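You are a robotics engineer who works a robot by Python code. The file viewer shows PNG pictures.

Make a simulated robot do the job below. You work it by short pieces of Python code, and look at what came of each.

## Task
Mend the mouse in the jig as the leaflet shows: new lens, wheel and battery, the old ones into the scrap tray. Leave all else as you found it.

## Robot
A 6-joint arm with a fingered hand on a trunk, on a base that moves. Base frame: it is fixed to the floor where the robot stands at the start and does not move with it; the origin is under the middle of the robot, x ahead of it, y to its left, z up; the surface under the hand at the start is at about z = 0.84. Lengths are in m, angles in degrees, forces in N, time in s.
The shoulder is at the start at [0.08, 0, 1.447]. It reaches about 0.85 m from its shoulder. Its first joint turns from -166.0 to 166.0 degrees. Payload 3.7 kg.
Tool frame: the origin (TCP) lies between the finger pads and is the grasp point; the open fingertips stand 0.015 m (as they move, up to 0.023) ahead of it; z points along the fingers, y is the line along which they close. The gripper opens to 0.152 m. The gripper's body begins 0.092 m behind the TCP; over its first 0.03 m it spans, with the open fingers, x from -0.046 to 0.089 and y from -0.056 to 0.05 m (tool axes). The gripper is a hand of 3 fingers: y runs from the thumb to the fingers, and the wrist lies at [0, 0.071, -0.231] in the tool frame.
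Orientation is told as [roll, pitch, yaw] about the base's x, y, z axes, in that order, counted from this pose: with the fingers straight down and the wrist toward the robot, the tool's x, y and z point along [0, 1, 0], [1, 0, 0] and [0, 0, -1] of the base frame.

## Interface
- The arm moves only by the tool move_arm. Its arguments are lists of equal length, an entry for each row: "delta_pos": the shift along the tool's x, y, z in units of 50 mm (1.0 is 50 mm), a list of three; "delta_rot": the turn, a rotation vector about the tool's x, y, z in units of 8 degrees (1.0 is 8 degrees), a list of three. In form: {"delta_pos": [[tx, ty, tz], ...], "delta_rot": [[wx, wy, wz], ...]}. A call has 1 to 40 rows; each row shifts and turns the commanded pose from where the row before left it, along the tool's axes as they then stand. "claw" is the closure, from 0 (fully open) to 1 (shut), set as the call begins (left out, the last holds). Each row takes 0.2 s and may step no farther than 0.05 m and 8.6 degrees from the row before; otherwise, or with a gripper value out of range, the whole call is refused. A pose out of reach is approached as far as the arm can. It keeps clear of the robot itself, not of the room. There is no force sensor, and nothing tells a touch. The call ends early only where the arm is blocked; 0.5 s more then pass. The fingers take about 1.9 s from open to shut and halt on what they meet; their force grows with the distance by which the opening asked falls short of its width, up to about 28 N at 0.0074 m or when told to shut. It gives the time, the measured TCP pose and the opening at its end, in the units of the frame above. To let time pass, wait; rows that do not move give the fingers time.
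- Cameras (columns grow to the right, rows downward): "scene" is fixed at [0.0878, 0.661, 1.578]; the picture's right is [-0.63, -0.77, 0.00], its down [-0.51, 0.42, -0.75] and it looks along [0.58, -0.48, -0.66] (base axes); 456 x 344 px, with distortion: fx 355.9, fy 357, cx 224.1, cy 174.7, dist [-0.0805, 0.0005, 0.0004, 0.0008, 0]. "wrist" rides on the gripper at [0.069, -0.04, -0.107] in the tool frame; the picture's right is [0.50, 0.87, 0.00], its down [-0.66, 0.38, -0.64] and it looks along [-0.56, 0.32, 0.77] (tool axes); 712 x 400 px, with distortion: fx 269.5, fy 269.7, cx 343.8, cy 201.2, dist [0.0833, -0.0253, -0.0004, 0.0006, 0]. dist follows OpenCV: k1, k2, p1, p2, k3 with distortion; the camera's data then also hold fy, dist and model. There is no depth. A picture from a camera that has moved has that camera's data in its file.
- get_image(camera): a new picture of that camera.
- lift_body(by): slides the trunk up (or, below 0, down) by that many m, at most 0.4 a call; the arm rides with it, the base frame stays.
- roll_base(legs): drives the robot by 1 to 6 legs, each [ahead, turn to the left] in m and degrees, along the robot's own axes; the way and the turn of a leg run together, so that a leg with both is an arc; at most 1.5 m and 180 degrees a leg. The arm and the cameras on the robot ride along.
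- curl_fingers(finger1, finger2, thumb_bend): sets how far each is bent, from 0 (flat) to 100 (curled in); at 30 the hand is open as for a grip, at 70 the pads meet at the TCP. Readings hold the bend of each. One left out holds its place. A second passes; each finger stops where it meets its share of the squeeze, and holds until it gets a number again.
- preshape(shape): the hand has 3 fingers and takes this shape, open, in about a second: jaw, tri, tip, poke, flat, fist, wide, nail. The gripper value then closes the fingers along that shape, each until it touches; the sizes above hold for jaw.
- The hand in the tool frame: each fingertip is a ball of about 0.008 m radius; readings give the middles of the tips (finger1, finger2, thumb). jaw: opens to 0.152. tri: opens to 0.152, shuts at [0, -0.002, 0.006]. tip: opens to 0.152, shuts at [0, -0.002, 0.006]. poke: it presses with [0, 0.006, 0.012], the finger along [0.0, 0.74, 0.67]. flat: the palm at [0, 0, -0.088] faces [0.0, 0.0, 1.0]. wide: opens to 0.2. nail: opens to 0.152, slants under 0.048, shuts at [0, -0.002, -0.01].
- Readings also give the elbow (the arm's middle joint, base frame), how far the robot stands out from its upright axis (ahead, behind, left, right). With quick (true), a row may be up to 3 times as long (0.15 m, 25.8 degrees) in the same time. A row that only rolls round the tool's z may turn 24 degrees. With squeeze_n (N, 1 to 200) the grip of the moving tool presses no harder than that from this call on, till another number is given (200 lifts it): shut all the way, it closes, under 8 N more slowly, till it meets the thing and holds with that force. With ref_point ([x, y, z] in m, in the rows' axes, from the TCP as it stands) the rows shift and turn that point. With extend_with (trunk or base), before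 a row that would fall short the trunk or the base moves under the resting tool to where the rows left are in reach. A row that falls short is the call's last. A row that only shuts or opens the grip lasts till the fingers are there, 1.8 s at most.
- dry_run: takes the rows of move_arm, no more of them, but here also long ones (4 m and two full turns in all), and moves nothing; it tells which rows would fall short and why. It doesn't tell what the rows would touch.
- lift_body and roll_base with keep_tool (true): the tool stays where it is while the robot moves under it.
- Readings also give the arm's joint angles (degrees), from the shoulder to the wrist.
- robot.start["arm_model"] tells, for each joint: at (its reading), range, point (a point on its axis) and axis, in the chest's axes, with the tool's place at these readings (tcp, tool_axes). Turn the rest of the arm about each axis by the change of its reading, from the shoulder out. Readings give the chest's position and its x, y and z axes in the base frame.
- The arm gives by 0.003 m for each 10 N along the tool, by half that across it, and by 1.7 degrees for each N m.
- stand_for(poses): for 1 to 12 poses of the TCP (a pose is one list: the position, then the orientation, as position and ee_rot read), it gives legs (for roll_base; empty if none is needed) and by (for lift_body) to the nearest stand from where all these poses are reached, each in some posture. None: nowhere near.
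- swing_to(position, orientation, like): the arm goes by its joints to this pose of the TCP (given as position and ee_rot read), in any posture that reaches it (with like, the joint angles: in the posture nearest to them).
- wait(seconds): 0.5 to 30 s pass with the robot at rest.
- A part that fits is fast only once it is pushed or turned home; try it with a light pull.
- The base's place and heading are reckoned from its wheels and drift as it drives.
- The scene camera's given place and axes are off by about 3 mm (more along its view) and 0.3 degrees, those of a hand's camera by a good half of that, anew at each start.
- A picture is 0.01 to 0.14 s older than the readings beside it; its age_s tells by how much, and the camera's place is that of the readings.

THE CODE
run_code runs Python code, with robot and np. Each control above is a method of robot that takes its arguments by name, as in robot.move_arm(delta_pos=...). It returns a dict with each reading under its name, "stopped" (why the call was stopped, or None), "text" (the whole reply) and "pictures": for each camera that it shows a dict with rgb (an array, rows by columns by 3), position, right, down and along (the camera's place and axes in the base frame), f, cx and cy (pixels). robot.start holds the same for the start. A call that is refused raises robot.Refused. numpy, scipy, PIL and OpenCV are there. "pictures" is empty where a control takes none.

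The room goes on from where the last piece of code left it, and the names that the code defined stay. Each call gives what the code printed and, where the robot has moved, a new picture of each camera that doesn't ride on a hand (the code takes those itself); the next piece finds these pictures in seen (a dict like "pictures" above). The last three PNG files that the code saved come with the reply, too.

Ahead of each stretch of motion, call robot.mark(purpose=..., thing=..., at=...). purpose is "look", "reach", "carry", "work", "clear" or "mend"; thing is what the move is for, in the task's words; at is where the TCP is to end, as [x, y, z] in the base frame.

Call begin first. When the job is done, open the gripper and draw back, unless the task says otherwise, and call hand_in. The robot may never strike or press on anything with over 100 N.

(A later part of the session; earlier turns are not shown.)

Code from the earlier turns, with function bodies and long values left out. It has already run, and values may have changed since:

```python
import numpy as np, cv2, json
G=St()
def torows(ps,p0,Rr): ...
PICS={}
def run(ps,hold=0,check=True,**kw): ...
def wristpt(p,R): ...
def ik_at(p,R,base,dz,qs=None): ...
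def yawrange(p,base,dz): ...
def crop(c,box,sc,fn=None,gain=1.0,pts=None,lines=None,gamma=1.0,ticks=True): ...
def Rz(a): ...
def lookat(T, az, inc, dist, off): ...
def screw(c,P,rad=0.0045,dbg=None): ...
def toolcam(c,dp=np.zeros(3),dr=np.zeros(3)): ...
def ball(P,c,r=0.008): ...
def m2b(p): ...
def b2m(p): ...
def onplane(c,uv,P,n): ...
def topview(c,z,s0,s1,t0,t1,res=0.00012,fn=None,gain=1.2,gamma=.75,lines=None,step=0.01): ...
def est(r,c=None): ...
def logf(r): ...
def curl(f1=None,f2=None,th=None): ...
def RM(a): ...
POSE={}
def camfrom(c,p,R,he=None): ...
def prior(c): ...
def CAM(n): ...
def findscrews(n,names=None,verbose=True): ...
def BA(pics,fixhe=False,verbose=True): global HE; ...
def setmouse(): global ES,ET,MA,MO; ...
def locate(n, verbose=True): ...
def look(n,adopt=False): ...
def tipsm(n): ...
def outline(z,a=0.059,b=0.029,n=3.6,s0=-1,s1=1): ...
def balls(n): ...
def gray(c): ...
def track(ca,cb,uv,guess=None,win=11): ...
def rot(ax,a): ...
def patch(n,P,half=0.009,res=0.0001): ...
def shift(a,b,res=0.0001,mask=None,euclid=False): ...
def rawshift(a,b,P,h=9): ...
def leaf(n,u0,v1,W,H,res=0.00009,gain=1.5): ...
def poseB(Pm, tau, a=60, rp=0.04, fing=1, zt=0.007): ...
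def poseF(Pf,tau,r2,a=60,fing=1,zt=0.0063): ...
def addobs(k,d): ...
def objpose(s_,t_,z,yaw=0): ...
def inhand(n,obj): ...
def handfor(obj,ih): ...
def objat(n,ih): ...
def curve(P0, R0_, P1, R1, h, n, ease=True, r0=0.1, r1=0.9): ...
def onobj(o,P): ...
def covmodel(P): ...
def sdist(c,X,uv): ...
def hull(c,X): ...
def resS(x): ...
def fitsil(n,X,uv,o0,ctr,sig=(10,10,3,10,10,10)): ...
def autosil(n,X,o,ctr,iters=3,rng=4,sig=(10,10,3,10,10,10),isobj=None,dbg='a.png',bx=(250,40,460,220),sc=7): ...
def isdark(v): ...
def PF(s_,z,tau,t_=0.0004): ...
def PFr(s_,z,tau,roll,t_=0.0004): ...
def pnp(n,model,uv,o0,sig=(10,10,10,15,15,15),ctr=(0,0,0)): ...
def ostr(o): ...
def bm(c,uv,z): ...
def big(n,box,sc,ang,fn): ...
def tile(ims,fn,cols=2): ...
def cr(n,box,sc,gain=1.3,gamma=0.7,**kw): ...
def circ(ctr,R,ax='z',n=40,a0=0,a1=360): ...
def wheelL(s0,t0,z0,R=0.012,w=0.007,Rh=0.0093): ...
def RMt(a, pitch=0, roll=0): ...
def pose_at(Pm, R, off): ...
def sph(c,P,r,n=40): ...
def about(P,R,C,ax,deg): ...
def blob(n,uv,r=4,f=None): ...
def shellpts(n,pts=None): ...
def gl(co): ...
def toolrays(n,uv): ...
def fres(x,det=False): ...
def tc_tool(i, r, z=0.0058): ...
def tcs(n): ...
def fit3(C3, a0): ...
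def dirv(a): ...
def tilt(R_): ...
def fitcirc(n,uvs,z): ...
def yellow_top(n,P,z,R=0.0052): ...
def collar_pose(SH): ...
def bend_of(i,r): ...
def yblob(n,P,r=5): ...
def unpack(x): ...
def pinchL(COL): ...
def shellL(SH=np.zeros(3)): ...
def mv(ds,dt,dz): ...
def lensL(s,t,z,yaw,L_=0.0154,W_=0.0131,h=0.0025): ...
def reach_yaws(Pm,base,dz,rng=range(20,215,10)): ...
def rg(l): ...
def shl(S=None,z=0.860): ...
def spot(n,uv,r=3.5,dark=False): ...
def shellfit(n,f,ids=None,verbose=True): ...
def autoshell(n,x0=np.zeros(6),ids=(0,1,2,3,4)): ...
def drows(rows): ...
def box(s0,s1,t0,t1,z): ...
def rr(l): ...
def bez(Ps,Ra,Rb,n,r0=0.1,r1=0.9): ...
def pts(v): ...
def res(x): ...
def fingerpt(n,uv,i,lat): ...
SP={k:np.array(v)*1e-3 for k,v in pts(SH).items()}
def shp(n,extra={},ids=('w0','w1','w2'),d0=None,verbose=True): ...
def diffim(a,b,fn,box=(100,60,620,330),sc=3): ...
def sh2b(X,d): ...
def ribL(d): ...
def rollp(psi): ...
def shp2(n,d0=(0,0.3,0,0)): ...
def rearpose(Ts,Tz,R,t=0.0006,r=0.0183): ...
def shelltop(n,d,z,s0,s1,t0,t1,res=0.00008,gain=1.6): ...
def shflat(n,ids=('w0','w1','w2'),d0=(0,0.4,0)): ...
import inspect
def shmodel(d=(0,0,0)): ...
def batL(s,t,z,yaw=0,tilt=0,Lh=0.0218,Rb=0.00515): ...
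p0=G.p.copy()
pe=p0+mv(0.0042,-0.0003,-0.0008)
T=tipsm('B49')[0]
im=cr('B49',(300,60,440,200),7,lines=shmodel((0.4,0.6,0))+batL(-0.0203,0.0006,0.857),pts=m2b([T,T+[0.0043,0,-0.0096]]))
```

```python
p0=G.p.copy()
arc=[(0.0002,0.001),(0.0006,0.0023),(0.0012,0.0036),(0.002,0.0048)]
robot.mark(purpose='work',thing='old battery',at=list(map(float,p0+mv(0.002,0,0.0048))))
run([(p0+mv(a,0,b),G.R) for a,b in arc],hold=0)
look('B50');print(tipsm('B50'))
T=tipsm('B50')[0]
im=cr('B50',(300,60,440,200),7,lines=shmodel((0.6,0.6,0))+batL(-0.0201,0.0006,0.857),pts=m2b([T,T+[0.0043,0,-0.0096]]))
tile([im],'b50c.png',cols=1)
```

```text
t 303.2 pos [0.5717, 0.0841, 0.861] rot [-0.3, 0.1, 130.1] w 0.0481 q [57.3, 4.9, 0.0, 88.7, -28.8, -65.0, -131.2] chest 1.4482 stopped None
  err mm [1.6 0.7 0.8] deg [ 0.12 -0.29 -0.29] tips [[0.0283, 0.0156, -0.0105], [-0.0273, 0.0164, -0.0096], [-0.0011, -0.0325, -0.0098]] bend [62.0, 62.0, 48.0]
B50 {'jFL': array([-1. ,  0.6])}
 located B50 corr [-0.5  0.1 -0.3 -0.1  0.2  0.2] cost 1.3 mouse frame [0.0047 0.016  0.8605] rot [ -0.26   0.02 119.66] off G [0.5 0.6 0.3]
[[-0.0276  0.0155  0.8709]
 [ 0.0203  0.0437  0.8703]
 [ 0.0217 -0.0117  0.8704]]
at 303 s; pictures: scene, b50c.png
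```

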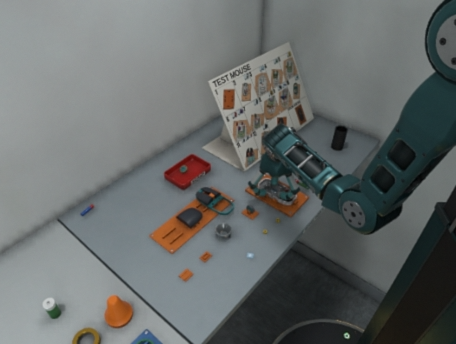

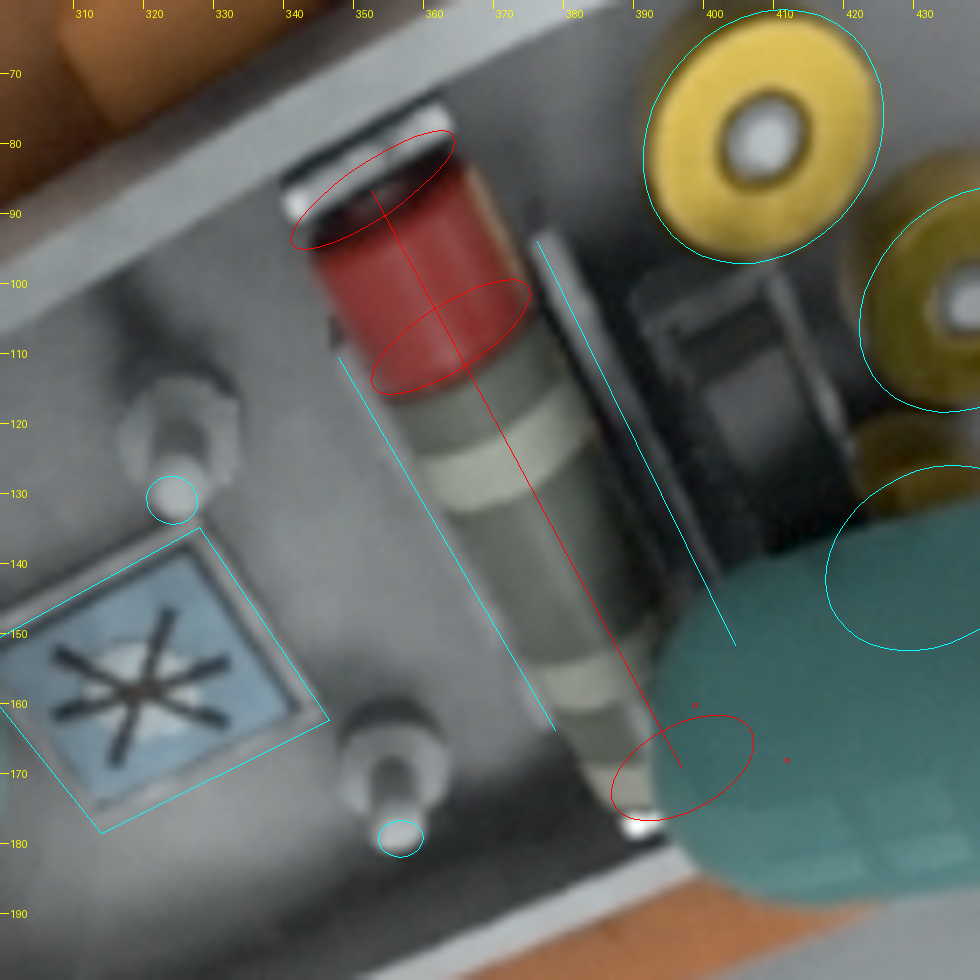

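```python
for k in PICS:
    if k.startswith('B'): continue
    c=PICS[k]
    if 'tips' not in c or c.get('tp') is None: 
        print(k,'-');continue
    tp=np.array(c['tips'])
    r=np.hypot(tp[:,0],tp[:,1])*1000
    if tp[:,2].max()<-0.006:
        p=POSE[k][0] if k in POSE else c['tp']
        print(k,'L' if k in POSE else 'F',np.round(b2m(p)*1000,1),'fkz %.1f'%(c['tp'][2]*1000),'r',np.round(r,1),'z',np.round(tp[:,2]*1000,1))
```

```text
J1 L [ 37.7  -5.3 888.2] fkz 887.9 r [26.3 28.4 32.1] z [ -9.7 -10.4  -7.6]
N1 L [-74.7 230.6 862.9] fkz 863.1 r [24.2 23.8 28.4] z [-10.4  -9.9  -9.6]
N2 L [-75.4 229.1 841.4] fkz 842.2 r [25.2 23.8 24.9] z [ -9.6  -9.9 -10. ]
N3 L [-75.  229.7 840. ] fkz 840.5 r [25.2 23.8 24.9] z [ -9.6  -9.9 -10. ]
N4 L [-74.9 229.7 840. ] fkz 840.5 r [13.7 13.9 17.2] z [-8.4 -9.2 -9.4]
N5 L [-75.1 229.3 853. ] fkz 853.1 r [13.7 13.9 17.2] z [-8.4 -9.2 -9.4]
N6 L [-75.1 229.5 840.4] fkz 840.9 r [13.7 13.9 17.2] z [-8.4 -9.2 -9.4]
N7 L [-75.1 229.5 840.5] fkz 841.0 r [23.  23.4 22.8] z [-10.1  -8.6  -9.9]
P0 L [ -4.   13.9 873.7] fkz 874.6 r [23.3 23.4 22.8] z [-9.4 -8.6 -9.9]
P1 L [ -4.1  13.6 874. ] fkz 874.6 r [23.3 23.4 22.8] z [-9.4 -8.6 -9.9]
P2 L [ -3.2  13.7 861.6] fkz 862.4 r [16.9 16.2 17. ] z [ -9.6  -9.3 -10.4]
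P3 L [ -2.4  14.1 861.2] fkz 861.6 r [10.6 11.3 10.2] z [-8.4 -8.9 -8.8]
P4 L [ -2.4  14.8 865.2] fkz 865.8 r [10.6 11.3 10.2] z [-8.4 -8.9 -8.8]
P5 L [ -2.4  14.6 860.9] fkz 861.6 r [10.6 11.3 10.2] z [-8.4 -8.9 -8.8]
P6 L [ -2.3  14.2 861.1] fkz 861.9 r [10.6 11.3 10.2] z [-8.4 -8.9 -8.8]
P7 L [ -2.2  14.2 865.6] fkz 866.6 r [10.6 11.3 10.2] z [-8.4 -8.9 -8.8]
P8 L [ -2.6  13.6 864.2] fkz 864.6 r [10.6 11.3 10.2] z [-8.4 -8.9 -8.8]
P9 L [ -2.9  13.1 865.3] fkz 865.2 r [10.6 11.3  9. ] z [-8.4 -8.9 -9.3]
P10 L [ -3.   14.2 866.5] fkz 867.6 r [10.6 11.3  9. ] z [-8.4 -8.9 -9.3]
P11 L [ -2.6  14.2 868.6] fkz 869.0 r [10.6 11.3  9. ] z [-8.4 -8.9 -9.3]
P12 L [-60.9  84.3 850.6] fkz 851.0 r [10.6 11.3  9. ] z [-8.4 -8.9 -9.3]
P13 L [-60.6  84.3 846. ] fkz 845.6 r [21.  19.7 20.8] z [-10.4  -9.7  -9.8]
Q0 L [ -1.7 -14.  875.1] fkz 875.7 r [21.  19.7 20.8] z [-10.4  -9.7  -9.8]
Q1 L [ -3.2 -14.8 861.6] fkz 861.9 r [16.1 16.1 16.9] z [-10.   -9.8 -10.2]
Q2 L [ -3.5 -13.9 862.1] fkz 861.2 r [9.3 7.  9.9] z [ -9.4 -10.9 -10.1]
Q3 L [ -2.7 -15.4 862.7] fkz 862.1 r [7.  7.  6.3] z [-11.3 -10.9 -10.6]
Q4 L [ -2.  -15.5 858.5] fkz 859.0 r [16.  17.7 17.5] z [-9.8 -9.4 -9.4]
Q5 L [ -2.6 -14.4 859.8] fkz 860.4 r [ 9.4 10.7 10.2] z [-8.4 -8.8 -9.9]
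Q6 L [ -2.7 -14.  862.6] fkz 863.2 r [10.2 10.7 10.2] z [-9.5 -8.8 -9.9]
Q7 L [ -3.2 -14.4 867.3] fkz 867.5 r [10.2 10.7 10.2] z [-9.5 -8.8 -9.9]
Q8 L [-56.4 139.8 844.4] fkz 844.2 r [10.2 10.7 10.2] z [-9.5 -8.8 -9.9]
Q9 L [-56.5 139.8 844. ] fkz 843.8 r [23.8 23.7 23. ] z [-10.2  -9.9  -9.2]
R0 L [ 10.9   0.7 876.5] fkz 877.3 r [23.8 23.7 23. ] z [-10.2  -9.9  -9.2]
R1 L [ 11.5  -0.8 861.5] fkz 861.3 r [20.2 20.2 20.4] z [ -9.7 -10.5  -9.8]
R2 L [ 11.1   0.  860.4] fkz 860.4 r [13.7 13.9 13.6] z [-10.1 -10.5  -9.7]
R3 L [ 11.1  -0.1 863.6] fkz 863.7 r [13.6 13.9 13.6] z [ -9.1 -10.5  -9.7]
R4 L [ 10.4  -0.4 885.7] fkz 885.9 r [14.2 13.9 13.6] z [-10.3 -10.5  -9.7]
R5 L [ -38.5 -100.2  851.9] fkz 852.6 r [14.2 13.9 13.6] z [-10.3 -10.5  -9.7]
R6 L [ -39.6 -100.2  845.9] fkz 846.6 r [14.2 13.9 13.6] z [-10.3 -10.5  -9.7]
R7 L [ -39.2 -100.3  846.2] fkz 846.9 r [23.8 25.6 24.7] z [ -9.3  -9.9 -10. ]
W0 L [ 30.3  -0.4 886. ] fkz 887.1 r [23.8 25.6 24.7] z [ -9.3  -9.9 -10. ]
W1 L [ 31.2   0.2 871. ] fkz 871.7 r [16.9 17.4 18.2] z [-10.2 -11.3 -10.4]
W2 L [ 31.    0.3 871.4] fkz 872.0 r [ 8.4 10.9 12.1] z [-11.7  -8.5  -9.6]
W3 L [ 31.    0.2 873.2] fkz 872.8 r [ 8.2 10.9 12.1] z [-11.5  -8.5  -9.6]
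W4 L [ 29.9  -0.3 881.9] fkz 882.0 r [ 8.2 10.9 12.1] z [-11.5  -8.5  -9.6]
W5 F [258.9 113.1 872.3] fkz 872.3 r [ 7.5 10.9 12.1] z [-12.9  -8.5  -9.6]
W6 F [258.8 112.6 872. ] fkz 872.0 r [21.9 21.8 21.3] z [ -9.7  -9.6 -10.2]
at 303 s; pictures: none, as the robot has not moved
```

```python
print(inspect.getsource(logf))
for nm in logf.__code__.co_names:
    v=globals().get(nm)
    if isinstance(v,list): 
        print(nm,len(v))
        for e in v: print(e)
for k in ['B13','B14','B15','B16','B17','B18','B19','B20','B21','B22','B23','B24','B25','B26']:
    tp=np.array(PICS[k]['tips']);print(k,np.round(np.hypot(tp[:,0],tp[:,1])*1000,1),np.round(tp[:,2]*1000,1))
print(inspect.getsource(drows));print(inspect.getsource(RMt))
for a in (143,146,150,155):
    pt=m2b(np.array([-0.0203,0.0235,0.8735]))
    rows=bez([G.p,G.p+mv(0,0,0.03),pt+mv(0,0,0.02),pt],G.R,RM(a),10)
    dp,dr=torows(rows,G.p,G.R)
    print(a,robot.dry_run(delta_pos=dp,delta_rot=dr)['text'][:400])
print(robot.start['arm_model'])
```

```text
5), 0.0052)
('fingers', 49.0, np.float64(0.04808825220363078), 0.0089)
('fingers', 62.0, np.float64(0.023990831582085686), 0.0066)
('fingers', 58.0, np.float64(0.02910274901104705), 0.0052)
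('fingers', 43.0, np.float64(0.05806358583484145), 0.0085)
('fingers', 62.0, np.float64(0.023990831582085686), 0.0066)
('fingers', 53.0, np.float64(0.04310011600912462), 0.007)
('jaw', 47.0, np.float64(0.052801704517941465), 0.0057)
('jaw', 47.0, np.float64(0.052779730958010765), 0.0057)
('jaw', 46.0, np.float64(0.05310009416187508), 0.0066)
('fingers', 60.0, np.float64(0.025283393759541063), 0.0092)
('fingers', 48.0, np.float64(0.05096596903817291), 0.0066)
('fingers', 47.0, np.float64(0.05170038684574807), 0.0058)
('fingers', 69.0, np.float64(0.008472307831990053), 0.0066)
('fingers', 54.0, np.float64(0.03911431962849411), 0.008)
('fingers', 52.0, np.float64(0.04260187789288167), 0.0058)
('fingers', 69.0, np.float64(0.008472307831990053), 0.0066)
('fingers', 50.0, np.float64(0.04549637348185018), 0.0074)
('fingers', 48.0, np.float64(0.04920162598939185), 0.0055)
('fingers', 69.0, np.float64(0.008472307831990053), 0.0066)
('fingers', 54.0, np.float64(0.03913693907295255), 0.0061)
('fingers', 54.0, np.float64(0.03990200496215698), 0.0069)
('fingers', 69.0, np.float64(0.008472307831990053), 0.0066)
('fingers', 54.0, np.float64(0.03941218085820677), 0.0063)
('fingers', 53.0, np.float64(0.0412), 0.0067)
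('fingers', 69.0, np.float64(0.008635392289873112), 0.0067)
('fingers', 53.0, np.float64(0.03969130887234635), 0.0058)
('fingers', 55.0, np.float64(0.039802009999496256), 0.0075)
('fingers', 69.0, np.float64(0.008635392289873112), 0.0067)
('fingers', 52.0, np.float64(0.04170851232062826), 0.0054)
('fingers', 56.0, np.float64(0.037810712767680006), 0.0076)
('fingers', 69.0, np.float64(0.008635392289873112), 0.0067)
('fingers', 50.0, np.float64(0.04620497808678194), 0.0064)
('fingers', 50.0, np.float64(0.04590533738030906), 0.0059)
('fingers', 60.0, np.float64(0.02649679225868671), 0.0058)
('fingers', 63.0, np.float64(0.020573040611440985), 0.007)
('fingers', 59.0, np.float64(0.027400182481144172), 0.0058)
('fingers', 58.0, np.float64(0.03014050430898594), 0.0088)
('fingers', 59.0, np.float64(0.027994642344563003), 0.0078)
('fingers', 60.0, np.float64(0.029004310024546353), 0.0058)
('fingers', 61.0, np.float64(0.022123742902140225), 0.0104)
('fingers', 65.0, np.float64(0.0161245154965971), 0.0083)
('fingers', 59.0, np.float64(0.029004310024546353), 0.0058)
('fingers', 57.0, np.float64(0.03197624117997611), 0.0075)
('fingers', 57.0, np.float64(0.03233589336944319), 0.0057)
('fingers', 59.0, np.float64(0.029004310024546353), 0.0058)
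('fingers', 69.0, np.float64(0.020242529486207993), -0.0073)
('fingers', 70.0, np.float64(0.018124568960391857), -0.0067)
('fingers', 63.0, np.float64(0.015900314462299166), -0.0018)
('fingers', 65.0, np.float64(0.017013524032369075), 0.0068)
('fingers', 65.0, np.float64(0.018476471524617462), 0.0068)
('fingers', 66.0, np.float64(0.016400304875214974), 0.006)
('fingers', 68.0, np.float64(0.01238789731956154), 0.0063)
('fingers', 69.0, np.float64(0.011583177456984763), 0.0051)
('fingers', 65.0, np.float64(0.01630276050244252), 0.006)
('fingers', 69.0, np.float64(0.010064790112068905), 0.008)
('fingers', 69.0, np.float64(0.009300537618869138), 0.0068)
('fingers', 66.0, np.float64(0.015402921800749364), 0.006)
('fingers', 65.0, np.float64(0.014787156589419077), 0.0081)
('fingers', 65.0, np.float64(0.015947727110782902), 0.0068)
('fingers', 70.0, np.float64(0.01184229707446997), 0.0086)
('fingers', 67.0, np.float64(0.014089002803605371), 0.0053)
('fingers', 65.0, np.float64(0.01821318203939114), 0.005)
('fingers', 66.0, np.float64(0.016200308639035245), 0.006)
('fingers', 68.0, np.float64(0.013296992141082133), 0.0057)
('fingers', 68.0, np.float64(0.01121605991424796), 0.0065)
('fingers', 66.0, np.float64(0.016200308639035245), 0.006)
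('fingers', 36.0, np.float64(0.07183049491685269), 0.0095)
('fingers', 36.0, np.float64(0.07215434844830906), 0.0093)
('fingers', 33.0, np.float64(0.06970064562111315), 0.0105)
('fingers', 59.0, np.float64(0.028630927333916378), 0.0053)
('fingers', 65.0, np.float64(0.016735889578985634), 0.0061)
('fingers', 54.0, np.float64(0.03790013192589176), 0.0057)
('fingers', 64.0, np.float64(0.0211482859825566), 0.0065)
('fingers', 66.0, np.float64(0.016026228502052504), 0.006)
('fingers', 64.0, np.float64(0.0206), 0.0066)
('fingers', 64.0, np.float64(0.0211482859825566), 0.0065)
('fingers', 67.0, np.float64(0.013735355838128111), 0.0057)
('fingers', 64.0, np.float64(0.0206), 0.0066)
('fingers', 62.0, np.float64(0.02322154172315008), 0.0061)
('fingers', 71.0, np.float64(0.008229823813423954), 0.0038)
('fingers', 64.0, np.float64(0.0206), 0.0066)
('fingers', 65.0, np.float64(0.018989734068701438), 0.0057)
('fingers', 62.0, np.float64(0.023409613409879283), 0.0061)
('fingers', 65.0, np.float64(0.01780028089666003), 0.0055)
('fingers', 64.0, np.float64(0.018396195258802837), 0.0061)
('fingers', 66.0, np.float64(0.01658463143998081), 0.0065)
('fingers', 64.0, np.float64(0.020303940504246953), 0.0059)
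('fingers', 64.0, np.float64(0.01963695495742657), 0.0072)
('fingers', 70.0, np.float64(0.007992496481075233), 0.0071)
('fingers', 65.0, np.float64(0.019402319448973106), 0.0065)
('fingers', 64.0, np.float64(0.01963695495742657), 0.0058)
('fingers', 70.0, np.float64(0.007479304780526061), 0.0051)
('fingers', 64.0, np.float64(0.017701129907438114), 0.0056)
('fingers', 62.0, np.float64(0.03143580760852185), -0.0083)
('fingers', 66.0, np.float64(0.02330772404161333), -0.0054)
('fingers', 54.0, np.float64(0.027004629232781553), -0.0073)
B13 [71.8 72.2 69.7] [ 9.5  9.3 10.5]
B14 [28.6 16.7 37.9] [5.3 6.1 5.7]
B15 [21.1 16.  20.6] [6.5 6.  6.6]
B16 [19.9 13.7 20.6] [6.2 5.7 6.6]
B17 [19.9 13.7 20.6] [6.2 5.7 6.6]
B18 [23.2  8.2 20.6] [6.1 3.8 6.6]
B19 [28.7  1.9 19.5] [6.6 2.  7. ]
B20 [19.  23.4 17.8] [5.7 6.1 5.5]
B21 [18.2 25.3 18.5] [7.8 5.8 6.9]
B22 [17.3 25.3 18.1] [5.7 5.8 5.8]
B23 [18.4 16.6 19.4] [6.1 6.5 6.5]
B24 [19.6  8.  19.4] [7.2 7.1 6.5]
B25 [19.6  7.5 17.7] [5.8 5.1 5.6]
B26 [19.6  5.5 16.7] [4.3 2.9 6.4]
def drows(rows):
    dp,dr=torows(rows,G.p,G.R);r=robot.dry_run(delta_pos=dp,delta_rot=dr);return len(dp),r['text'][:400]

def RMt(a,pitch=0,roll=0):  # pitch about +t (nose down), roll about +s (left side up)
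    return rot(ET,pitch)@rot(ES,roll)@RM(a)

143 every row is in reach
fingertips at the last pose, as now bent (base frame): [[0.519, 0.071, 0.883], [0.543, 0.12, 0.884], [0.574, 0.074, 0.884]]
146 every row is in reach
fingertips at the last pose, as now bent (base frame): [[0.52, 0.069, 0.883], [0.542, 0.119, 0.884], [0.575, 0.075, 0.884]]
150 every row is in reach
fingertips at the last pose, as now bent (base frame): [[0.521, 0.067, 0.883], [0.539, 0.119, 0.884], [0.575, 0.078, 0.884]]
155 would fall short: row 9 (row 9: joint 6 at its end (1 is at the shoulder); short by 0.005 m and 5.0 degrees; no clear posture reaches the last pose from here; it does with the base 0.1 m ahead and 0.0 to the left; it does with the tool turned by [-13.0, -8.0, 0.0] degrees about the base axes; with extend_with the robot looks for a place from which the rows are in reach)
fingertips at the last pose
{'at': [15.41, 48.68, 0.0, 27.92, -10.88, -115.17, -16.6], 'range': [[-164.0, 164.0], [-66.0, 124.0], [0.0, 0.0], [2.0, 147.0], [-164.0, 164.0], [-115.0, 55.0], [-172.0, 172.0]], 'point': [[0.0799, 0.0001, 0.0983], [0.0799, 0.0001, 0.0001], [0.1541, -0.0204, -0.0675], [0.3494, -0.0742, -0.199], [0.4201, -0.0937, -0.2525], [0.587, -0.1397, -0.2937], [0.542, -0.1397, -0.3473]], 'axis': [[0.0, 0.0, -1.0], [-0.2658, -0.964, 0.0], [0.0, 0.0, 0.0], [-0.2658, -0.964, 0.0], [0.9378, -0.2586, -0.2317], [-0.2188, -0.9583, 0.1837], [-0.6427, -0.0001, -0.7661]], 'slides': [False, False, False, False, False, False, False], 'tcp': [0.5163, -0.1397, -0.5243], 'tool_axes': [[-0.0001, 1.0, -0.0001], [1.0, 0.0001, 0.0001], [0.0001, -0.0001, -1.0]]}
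at 303 s; pictures: scene
```

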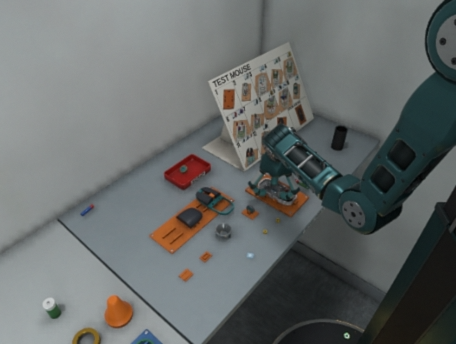

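```python
def zmin_ball(s,t,r=0.008):
    z=0.8518+r
    def up(h,top): return top+np.sqrt(max(r*r-h*h,0)) if h<r else 0
    def hbox(s0,s1,t0,t1): return np.hypot(max(s0-s,0,s-s1),max(t0-t,0,t-t1))
    out={}
    out['w']=up(max(np.hypot(s+0.0399,abs(t)-0.014)-0.0062,0),0.8592)
    out['w1']=up(max(np.hypot(s+0.0469,t)-0.0062,0),0.8592)
    out['post']=up(max(np.hypot(s+0.0029,abs(t)-0.0141)-0.0015,0),0.8622)
    out['sh']=up(max(np.hypot(s+0.0029,abs(t)-0.0141)-0.0033,0),0.8557)
    out['rim']=up(max(0.0255-abs(t),0),0.860)
    out['plate']=up(hbox(-0.0263,-0.0155,0.023,0.024),0.8595)
    out['fr']=up(hbox(-0.0152,-0.014,-0.0147,0.0147),0.8571)
    out['rr']=up(hbox(-0.028,-0.0268,-0.0147,0.0147),0.8571)
    out['rec']=up(hbox(-0.036,-0.030,-0.0067,0.0067),0.866)
    k=max(out,key=out.get);return out[k],k
for sb in (-0.0216,-0.021,-0.0204):
  for t in (0.015,0.016,0.017,0.018,0.019,0.020):
    res=[]
    for sg in (-1,1):
        for phi in np.arange(10,80,0.25):
            s=sb+sg*0.01315*np.cos(np.radians(phi));z=0.857+0.01315*np.sin(np.radians(phi))
            zm,k=zmin_ball(s,t)
            if z>=zm: res.append((phi,round(s*1000,1),round(z*1000,1),k));break
    print(sb,t,res)
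d=shflat('B50',ids=('w0',)) if False else None
im=shelltop('B47',(0.4,0.6,0,0),0.8595,-0.04,0.005,-0.03,0.03,res=0.00008)
im2=shelltop('B43',shflat('B43'),0.8595,-0.04,0.005,-0.03,0.03,res=0.00008)
tile([im,im2],'st.png')
```

```text
-0.0216 0.015 [(np.float64(46.75), np.float64(-30.6), np.float64(866.6), 'w'), (np.float64(40.75), np.float64(-11.6), np.float64(865.6), 'post')]
-0.0216 0.016 [(np.float64(46.5), np.float64(-30.7), np.float64(866.5), 'w'), (np.float64(40.0), np.float64(-11.5), np.float64(865.5), 'post')]
-0.0216 0.017 [(np.float64(46.0), np.float64(-30.7), np.float64(866.5), 'w'), (np.float64(38.75), np.float64(-11.3), np.float64(865.2), 'post')]
-0.0216 0.018 [(np.float64(45.25), np.float64(-30.9), np.float64(866.3), 'w'), (np.float64(36.75), np.float64(-11.1), np.float64(864.9), 'post')]
-0.0216 0.019 [(np.float64(44.25), np.float64(-31.0), np.float64(866.2), 'w'), (np.float64(36.25), np.float64(-11.0), np.float64(864.8), 'plate')]
-0.0216 0.02 [(np.float64(43.0), np.float64(-31.2), np.float64(866.0), 'w'), (np.float64(43.75), np.float64(-12.1), np.float64(866.1), 'plate')]
-0.021 0.015 [(np.float64(45.5), np.float64(-30.2), np.float64(866.4), 'w'), (np.float64(43.25), np.float64(-11.4), np.float64(866.0), 'post')]
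-0.021 0.016 [(np.float64(45.25), np.float64(-30.3), np.float64(866.3), 'w'), (np.float64(42.5), np.float64(-11.3), np.float64(865.9), 'post')]
-0.021 0.017 [(np.float64(44.75), np.float64(-30.3), np.float64(866.3), 'w'), (np.float64(41.25), np.float64(-11.1), np.float64(865.7), 'post')]
-0.021 0.018 [(np.float64(44.0), np.float64(-30.5), np.float64(866.1), 'w'), (np.float64(39.5), np.float64(-10.9), np.float64(865.4), 'post')]
-0.021 0.019 [(np.float64(43.0), np.float64(-30.6), np.float64(866.0), 'w'), (np.float64(37.0), np.float64(-10.5), np.float64(864.9), 'post')]
-0.021 0.02 [(np.float64(42.25), np.float64(-30.7), np.float64(865.8), 'rim'), (np.float64(42.25), np.float64(-11.3), np.float64(865.8), 'rim')]
-0.0204 0.015 [(np.float64(44.25), np.float64(-29.8), np.float64(866.2), 'w'), (np.float64(45.5), np.float64(-11.2), np.float64(866.4), 'post')]
-0.0204 0.016 [(np.float64(44.0), np.float64(-29.9), np.float64(866.1), 'w'), (np.float64(45.0), np.float64(-11.1), np.float64(866.3), 'post')]
-0.0204 0.017 [(np.float64(43.5), np.float64(-29.9), np.float64(866.1), 'w'), (np.float64(43.75), np.float64(-10.9), np.float64(866.1), 'post')]
-0.0204 0.018 [(np.float64(42.75), np.float64(-30.1), np.float64(865.9), 'w'), (np.float64(42.0), np.float64(-10.6), np.float64(865.8), 'post')]
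-0.0204 0.019 [(np.float64(41.5), np.float64(-30.2), np.float64(865.7), 'w'), (np.float64(39.75), np.float64(-10.3), np.float64(865.4), 'post')]
-0.0204 0.02 [(np.float64(42.5), np.float64(-30.1), np.float64(865.9), 'plate'), (np.float64(42.25), np.float64(-10.7), np.float64(865.8), 'rim')]
at 303 s; pictures: st.png
```

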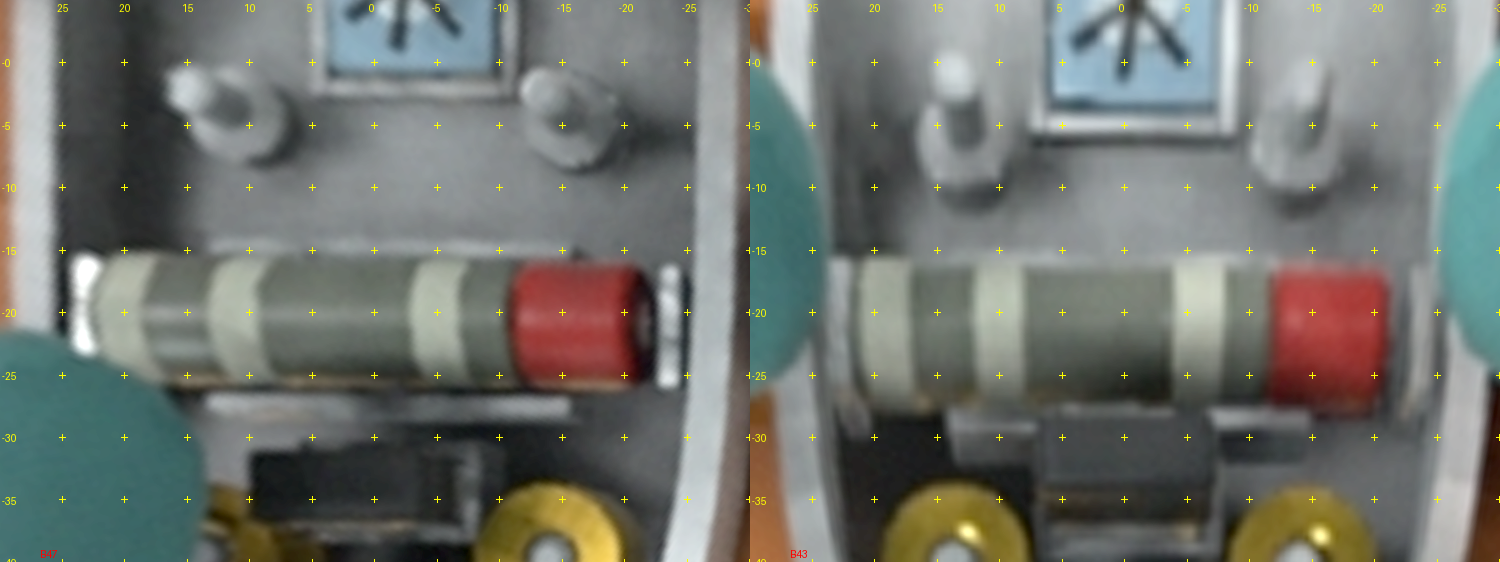

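```python
Rt=RM(149.3)
pg=m2b(np.array([-0.0202,0.0248,0.8715]))
pt=pg+mv(0,0,0.018)
robot.mark(purpose='mend',thing='old battery',at=list(map(float,pt)))
p0=G.p.copy()
rows=bez([p0,p0+mv(0,0,0.02),pt+mv(0.008,0,0.002),pt],G.R,Rt,7,r0=0.15,r1=0.95)
run(rows,hold=0,squeeze_n=20)
curl(59,58,59)
r=robot.wait(seconds=1.5);G.last=r;print(r['fingertips'],r['bend'])
```

```text
t 305.1 pos [0.546, 0.0905, 0.8908] rot [-0.3, 0.3, 159.4] w 0.0481 q [63.1, -2.2, 0.0, 103.2, -5.6, -61.1, -171.1] chest 1.4482 stopped None
  err mm [1.5 2.4 1.3] deg [ 0.18 -0.39 -0.29] tips [[0.0283, 0.0156, -0.0105], [-0.0273, 0.0164, -0.0096], [-0.0011, -0.0325, -0.0098]] bend [62.0, 62.0, 48.0]
t 306.4 pos [0.5463, 0.0904, 0.8912] rot [-0.3, 0.2, 159.3] w 0.0205 q [63.1, -2.2, 0.0, 103.2, -5.6, -61.2, -171.0] chest 1.4482 stopped None
  err mm [1.8 2.3 1.7] deg [ 0.21 -0.29 -0.39] tips [[0.018, 0.0111, -0.0013], [-0.0221, 0.0129, 0.0017], [-0.0005, -0.0188, -0.0038]] bend [66.0, 63.0, 60.0]
[(66.0, np.float64(0.0211), -0.0013), (63.0, np.float64(0.0256), 0.0017), (60.0, np.float64(0.0188), -0.0038)]
[[0.025, 0.015, 0.0054], [-0.028, 0.0165, 0.0066], [-0.0004, -0.0288, 0.0063]] [59.0, 57.0, 59.0]
at 308 s; pictures: scene
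```

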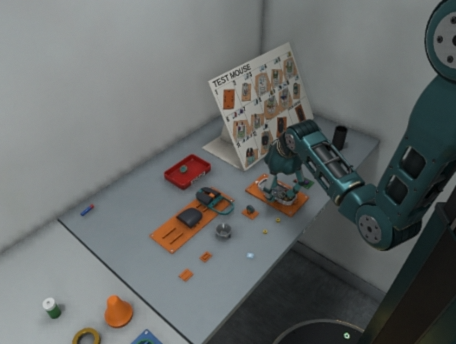

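```python
robot.mark(purpose='reach',thing='old battery',at=list(map(float,pg)))
curl(68,58,68)
p1=pg+mv(-0.001,-0.001,0.007)
run([(0.5*(G.p+p1),G.R),(p1,G.R)],hold=0)
look('B51');T=tipsm('B51');print(T)
im=cr('B51',(280,90,410,230),7,lines=shmodel((0.6,0.6,0))+batL(-0.0201,0.0006,0.857),pts=m2b(np.r_[T,T-[0,0,0.007]]))
tile([im],'b51c.png',cols=1)
```

```text
t 308.7 pos [0.5462, 0.0904, 0.8911] rot [-0.3, 0.2, 159.3] w 0.0077 q [63.1, -2.2, 0.0, 103.2, -5.6, -61.2, -171.0] chest 1.4482 stopped None
  err mm [1.7 2.3 1.6] deg [ 0.21 -0.29 -0.39] tips [[0.012, 0.0073, 0.0076], [-0.028, 0.0165, 0.0066], [0.0, -0.0125, 0.0059]] bend [67.0, 57.0, 68.0]
[(67.0, np.float64(0.014), 0.0076), (57.0, np.float64(0.0325), 0.0066), (68.0, np.float64(0.0125), 0.0059)]
t 309.5 pos [0.5446, 0.0875, 0.8782] rot [-0.3, 0.2, 159.3] w 0.0062 q [63.5, -2.3, 0.0, 100.7, -5.5, -58.5, -171.1] chest 1.4482 stopped None
  err mm [ 0.9  0.5 -0.3] deg [ 0.21 -0.29 -0.39] tips [[0.0109, 0.0067, 0.0077], [-0.028, 0.0165, 0.0066], [0.0, -0.0125, 0.0059]] bend [68.0, 57.0, 68.0]
B51 {}
 located B51 corr [0. 0. 0. 0. 0. 0.] cost 0.0 mouse frame [-0.0199  0.0238  0.8771] rot [ -0.3    0.19 148.9 ] off G [ 1.2  0.3 -1.4]
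[[-0.0313  0.018   0.8693]
 [-0.0196  0.0563  0.8706]
 [-0.0092  0.0174  0.8713]]
at 310 s; pictures: scene, b51c.png
```

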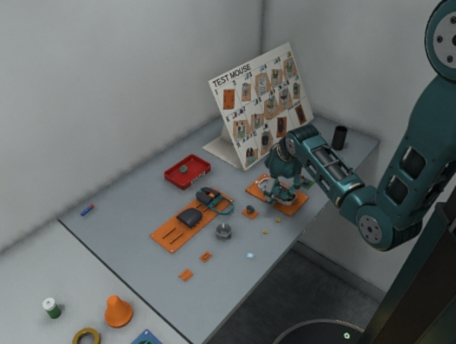

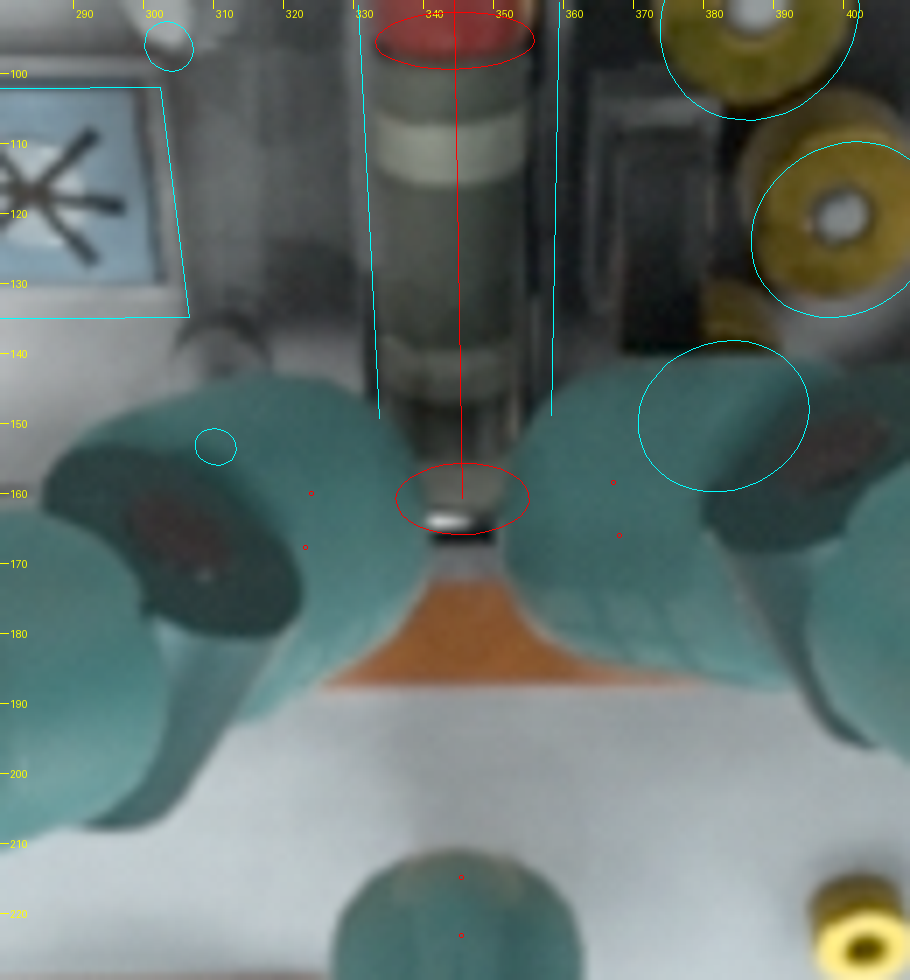

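```python
def relT(n,d):
    T=tipsm(n); return (T-np.r_[d[0],d[1],0]*1e-3)@Rz(d[3])
d=shflat('B51',ids=('w0','w1'),d0=(1.0,-1.0,0));print(d)
print(np.round(relT('B51',d)*1000,1))
im=cr('B51',(260,40,420,200),6,lines=shmodel((d[0],d[1],d[3]))+batL(-0.0207+d[0]*1e-3,d[1]*1e-3,0.857))
tile([im],'b51c.png',cols=1)
```

```text
[ 0.665  -0.5617  0.     -0.177 ]
[[-32.   18.4 869.3]
 [-20.4  56.8 870.6]
 [ -9.9  17.9 871.3]]
at 310 s; pictures: b51c.png
```

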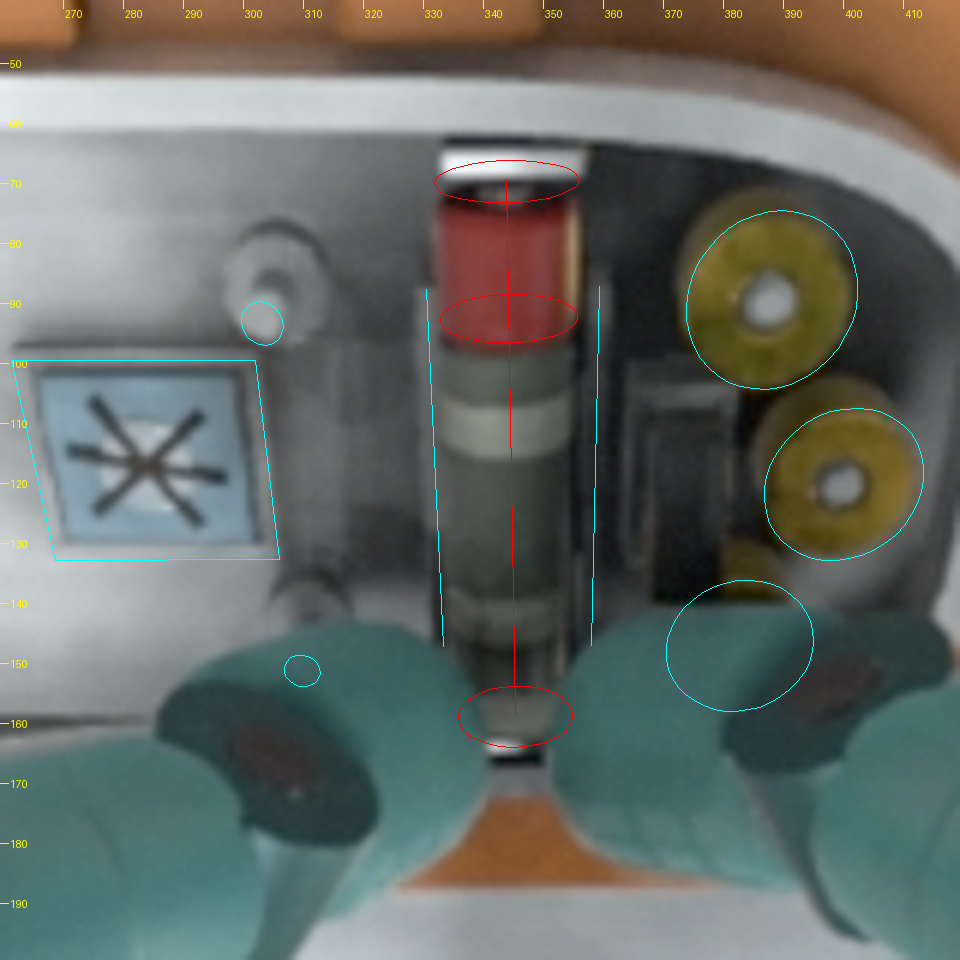

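```python
p0=G.p.copy()
robot.mark(purpose='reach',thing='old battery',at=list(map(float,p0+mv(0.0004,0.0002,-0.0075))))
run([(p0+mv(0.0004,0.0002,z),G.R) for z in (-0.003,-0.0055,-0.0075)],hold=1)
look('B52');d=shflat('B52',ids=('w0','w1'),d0=(0.7,-0.3,0));print(d)
print(np.round(relT('B52',d)*1000,1))
im=cr('B52',(260,40,420,200),6,lines=shmodel((d[0],d[1],d[3]))+batL(-0.0207+d[0]*1e-3,d[1]*1e-3,0.857))
tile([im],'b52c.png',cols=1)
```

```text
t 310.6 pos [0.5464, 0.0891, 0.8714] rot [-0.3, 0.2, 159.3] w 0.0059 q [63.3, -2.3, 0.0, 99.3, -5.7, -57.1, -170.7] chest 1.4482 stopped None
  err mm [2.4 1.9 0.4] deg [ 0.21 -0.29 -0.39] tips [[0.0105, 0.0064, 0.0063], [-0.028, 0.0165, 0.0066], [0.0, -0.0125, 0.0059]] bend [68.0, 57.0, 68.0]
B52 {}
 located B52 corr [0. 0. 0. 0. 0. 0.] cost 0.0 mouse frame [-0.0187  0.0253  0.8705] rot [ -0.3    0.16 148.91] off G [ 1.8  1.6 -0.5]
[ 1.2671 -0.1035  0.      0.1563]
[[-30.8  19.8 864.2]
 [-19.5  58.  864. ]
 [ -9.2  19.  864.7]]
at 311 s; pictures: scene, b52c.png
```

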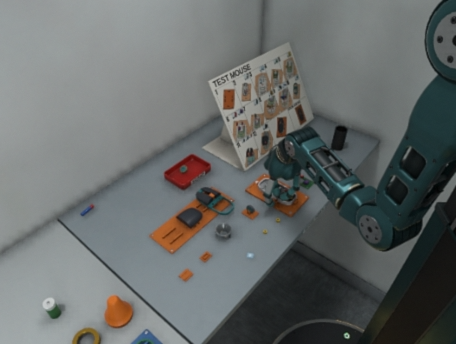

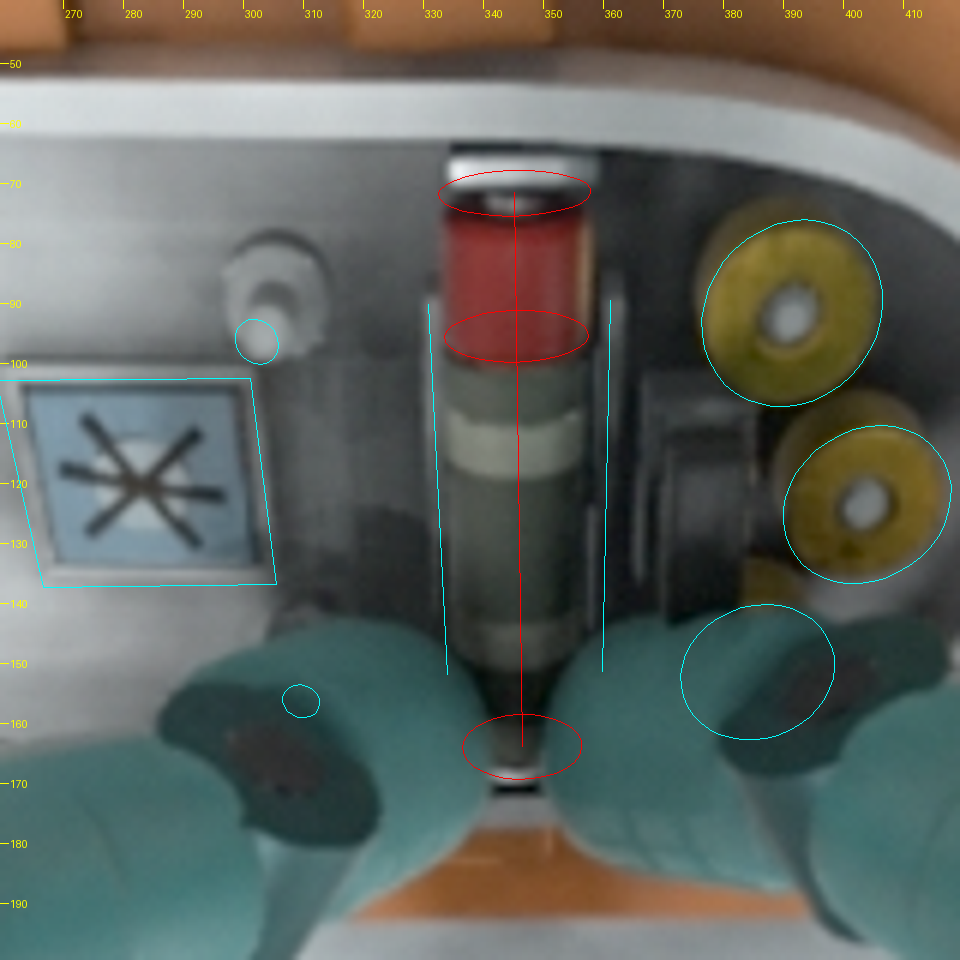

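```python
robot.mark(purpose='reach',thing='old battery',at=list(map(float,G.p)))
run([(G.p+mv(0,-0.0006,-0.0003),G.R)],squeeze_n=8)
curl(69.6,58,69.6)
look('B53');d=shflat('B53',ids=('w0','w1'),d0=(1,0,0));print(d)
print(np.round(relT('B53',d)*1000,1))
tile([cr('B52',(290,60,400,200),7),cr('B53',(290,60,400,200),7)],'b53c.png')
```

```text
t 311.3 pos [0.545, 0.0889, 0.8721] rot [-0.3, 0.2, 159.3] w 0.0052 q [63.4, -2.3, 0.0, 99.2, -5.7, -57.0, -170.9] chest 1.4482 stopped None
  err mm [0.9 2.2 1.4] deg [ 0.21 -0.29 -0.39] tips [[0.0105, 0.0064, 0.0063], [-0.028, 0.0165, 0.0066], [0.0, -0.0125, 0.0059]] bend [69.0, 57.0, 68.0]
t 312.6 pos [0.5452, 0.089, 0.872] rot [-0.3, 0.2, 159.3] w 0.0048 q [63.4, -2.3, 0.0, 99.2, -5.7, -57.0, -170.8] chest 1.4482 stopped None
  err mm [1.1 2.3 1.3] deg [ 0.21 -0.29 -0.39] tips [[0.009, 0.0049, 0.006], [-0.028, 0.0165, 0.0066], [0.0, -0.0125, 0.0059]] bend [69.0, 57.0, 68.0]
[(69.0, np.float64(0.0102), 0.006), (57.0, np.float64(0.0325), 0.0066), (68.0, np.float64(0.0125), 0.0059)]
B53 {}
 located B53 corr [0. 0. 0. 0. 0. 0.] cost 0.0 mouse frame [-0.02    0.025   0.8714] rot [ -0.36   0.17 148.87] off G [0.5 1.7 0.7]
[ 0.1658  0.3179  0.     -0.1938]
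[[-29.   19.5 865.3]
 [-20.   57.2 864.9]
 [ -9.5  18.2 865.5]]
at 313 s; pictures: scene, b53c.png
```

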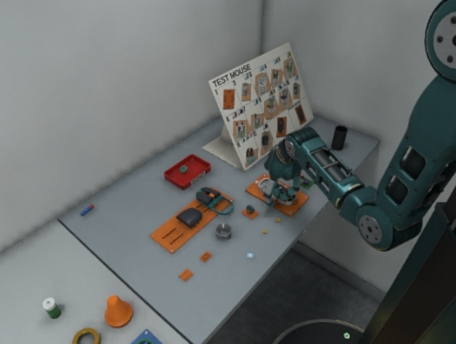

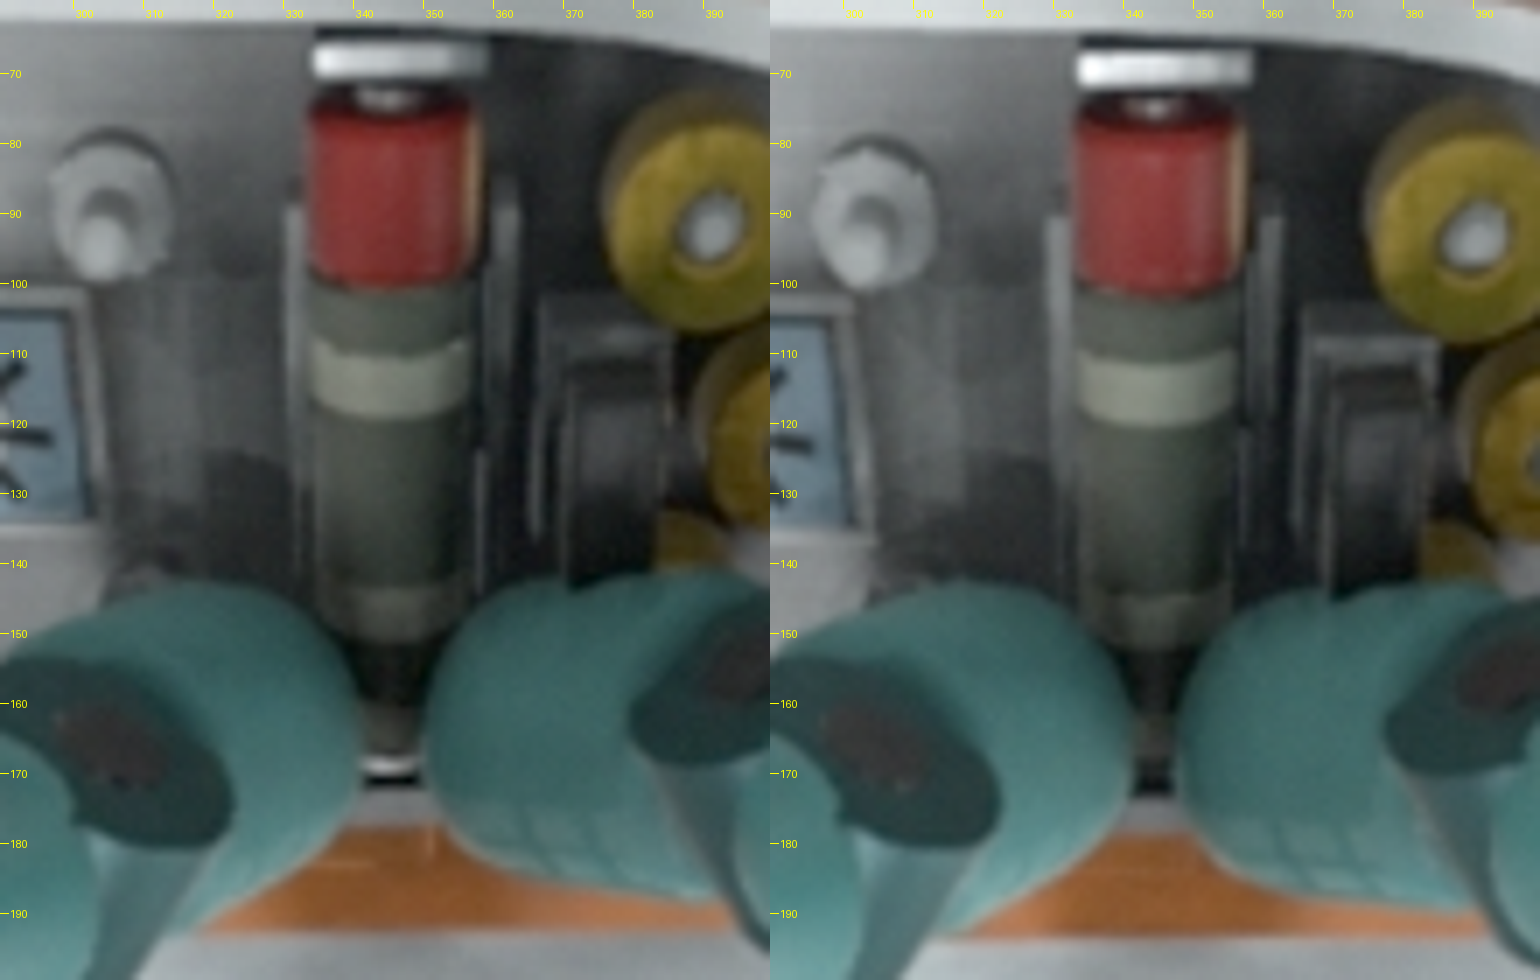

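```python
look('B54')
p0=G.p.copy()
robot.mark(purpose='carry',thing='old battery',at=list(map(float,p0+mv(0,0,0.006))))
run([(p0+mv(0,0,z),G.R) for z in (0.0015,0.003,0.0045,0.006)],hold=0)
look('B55')
tile([cr('B54',(290,60,400,200),7),cr('B55',(290,60,400,200),7)],'b55c.png')
```

```text
B54 {}
 located B54 corr [0. 0. 0. 0. 0. 0.] cost 0.0 mouse frame [-0.02    0.025   0.8714] rot [ -0.36   0.17 148.87] off G [0.5 1.7 0.7]
t 313.8 pos [0.5453, 0.0893, 0.8777] rot [-0.3, 0.3, 159.3] w 0.0028 q [63.5, -2.3, 0.0, 100.4, -5.5, -58.2, -171.1] chest 1.4482 stopped None
  err mm [1.2 2.6 1. ] deg [ 0.18 -0.39 -0.39] tips [[0.009, 0.0049, 0.006], [-0.028, 0.0165, 0.0066], [0.0005, -0.0099, 0.006]] bend [69.0, 57.0, 69.0]
B55 {}
 located B55 corr [0. 0. 0. 0. 0. 0.] cost 0.0 mouse frame [-0.0199  0.0249  0.8774] rot [ -0.38   0.27 148.93] off G [0.6 1.7 0.7]
at 314 s; pictures: scene, b55c.png
```

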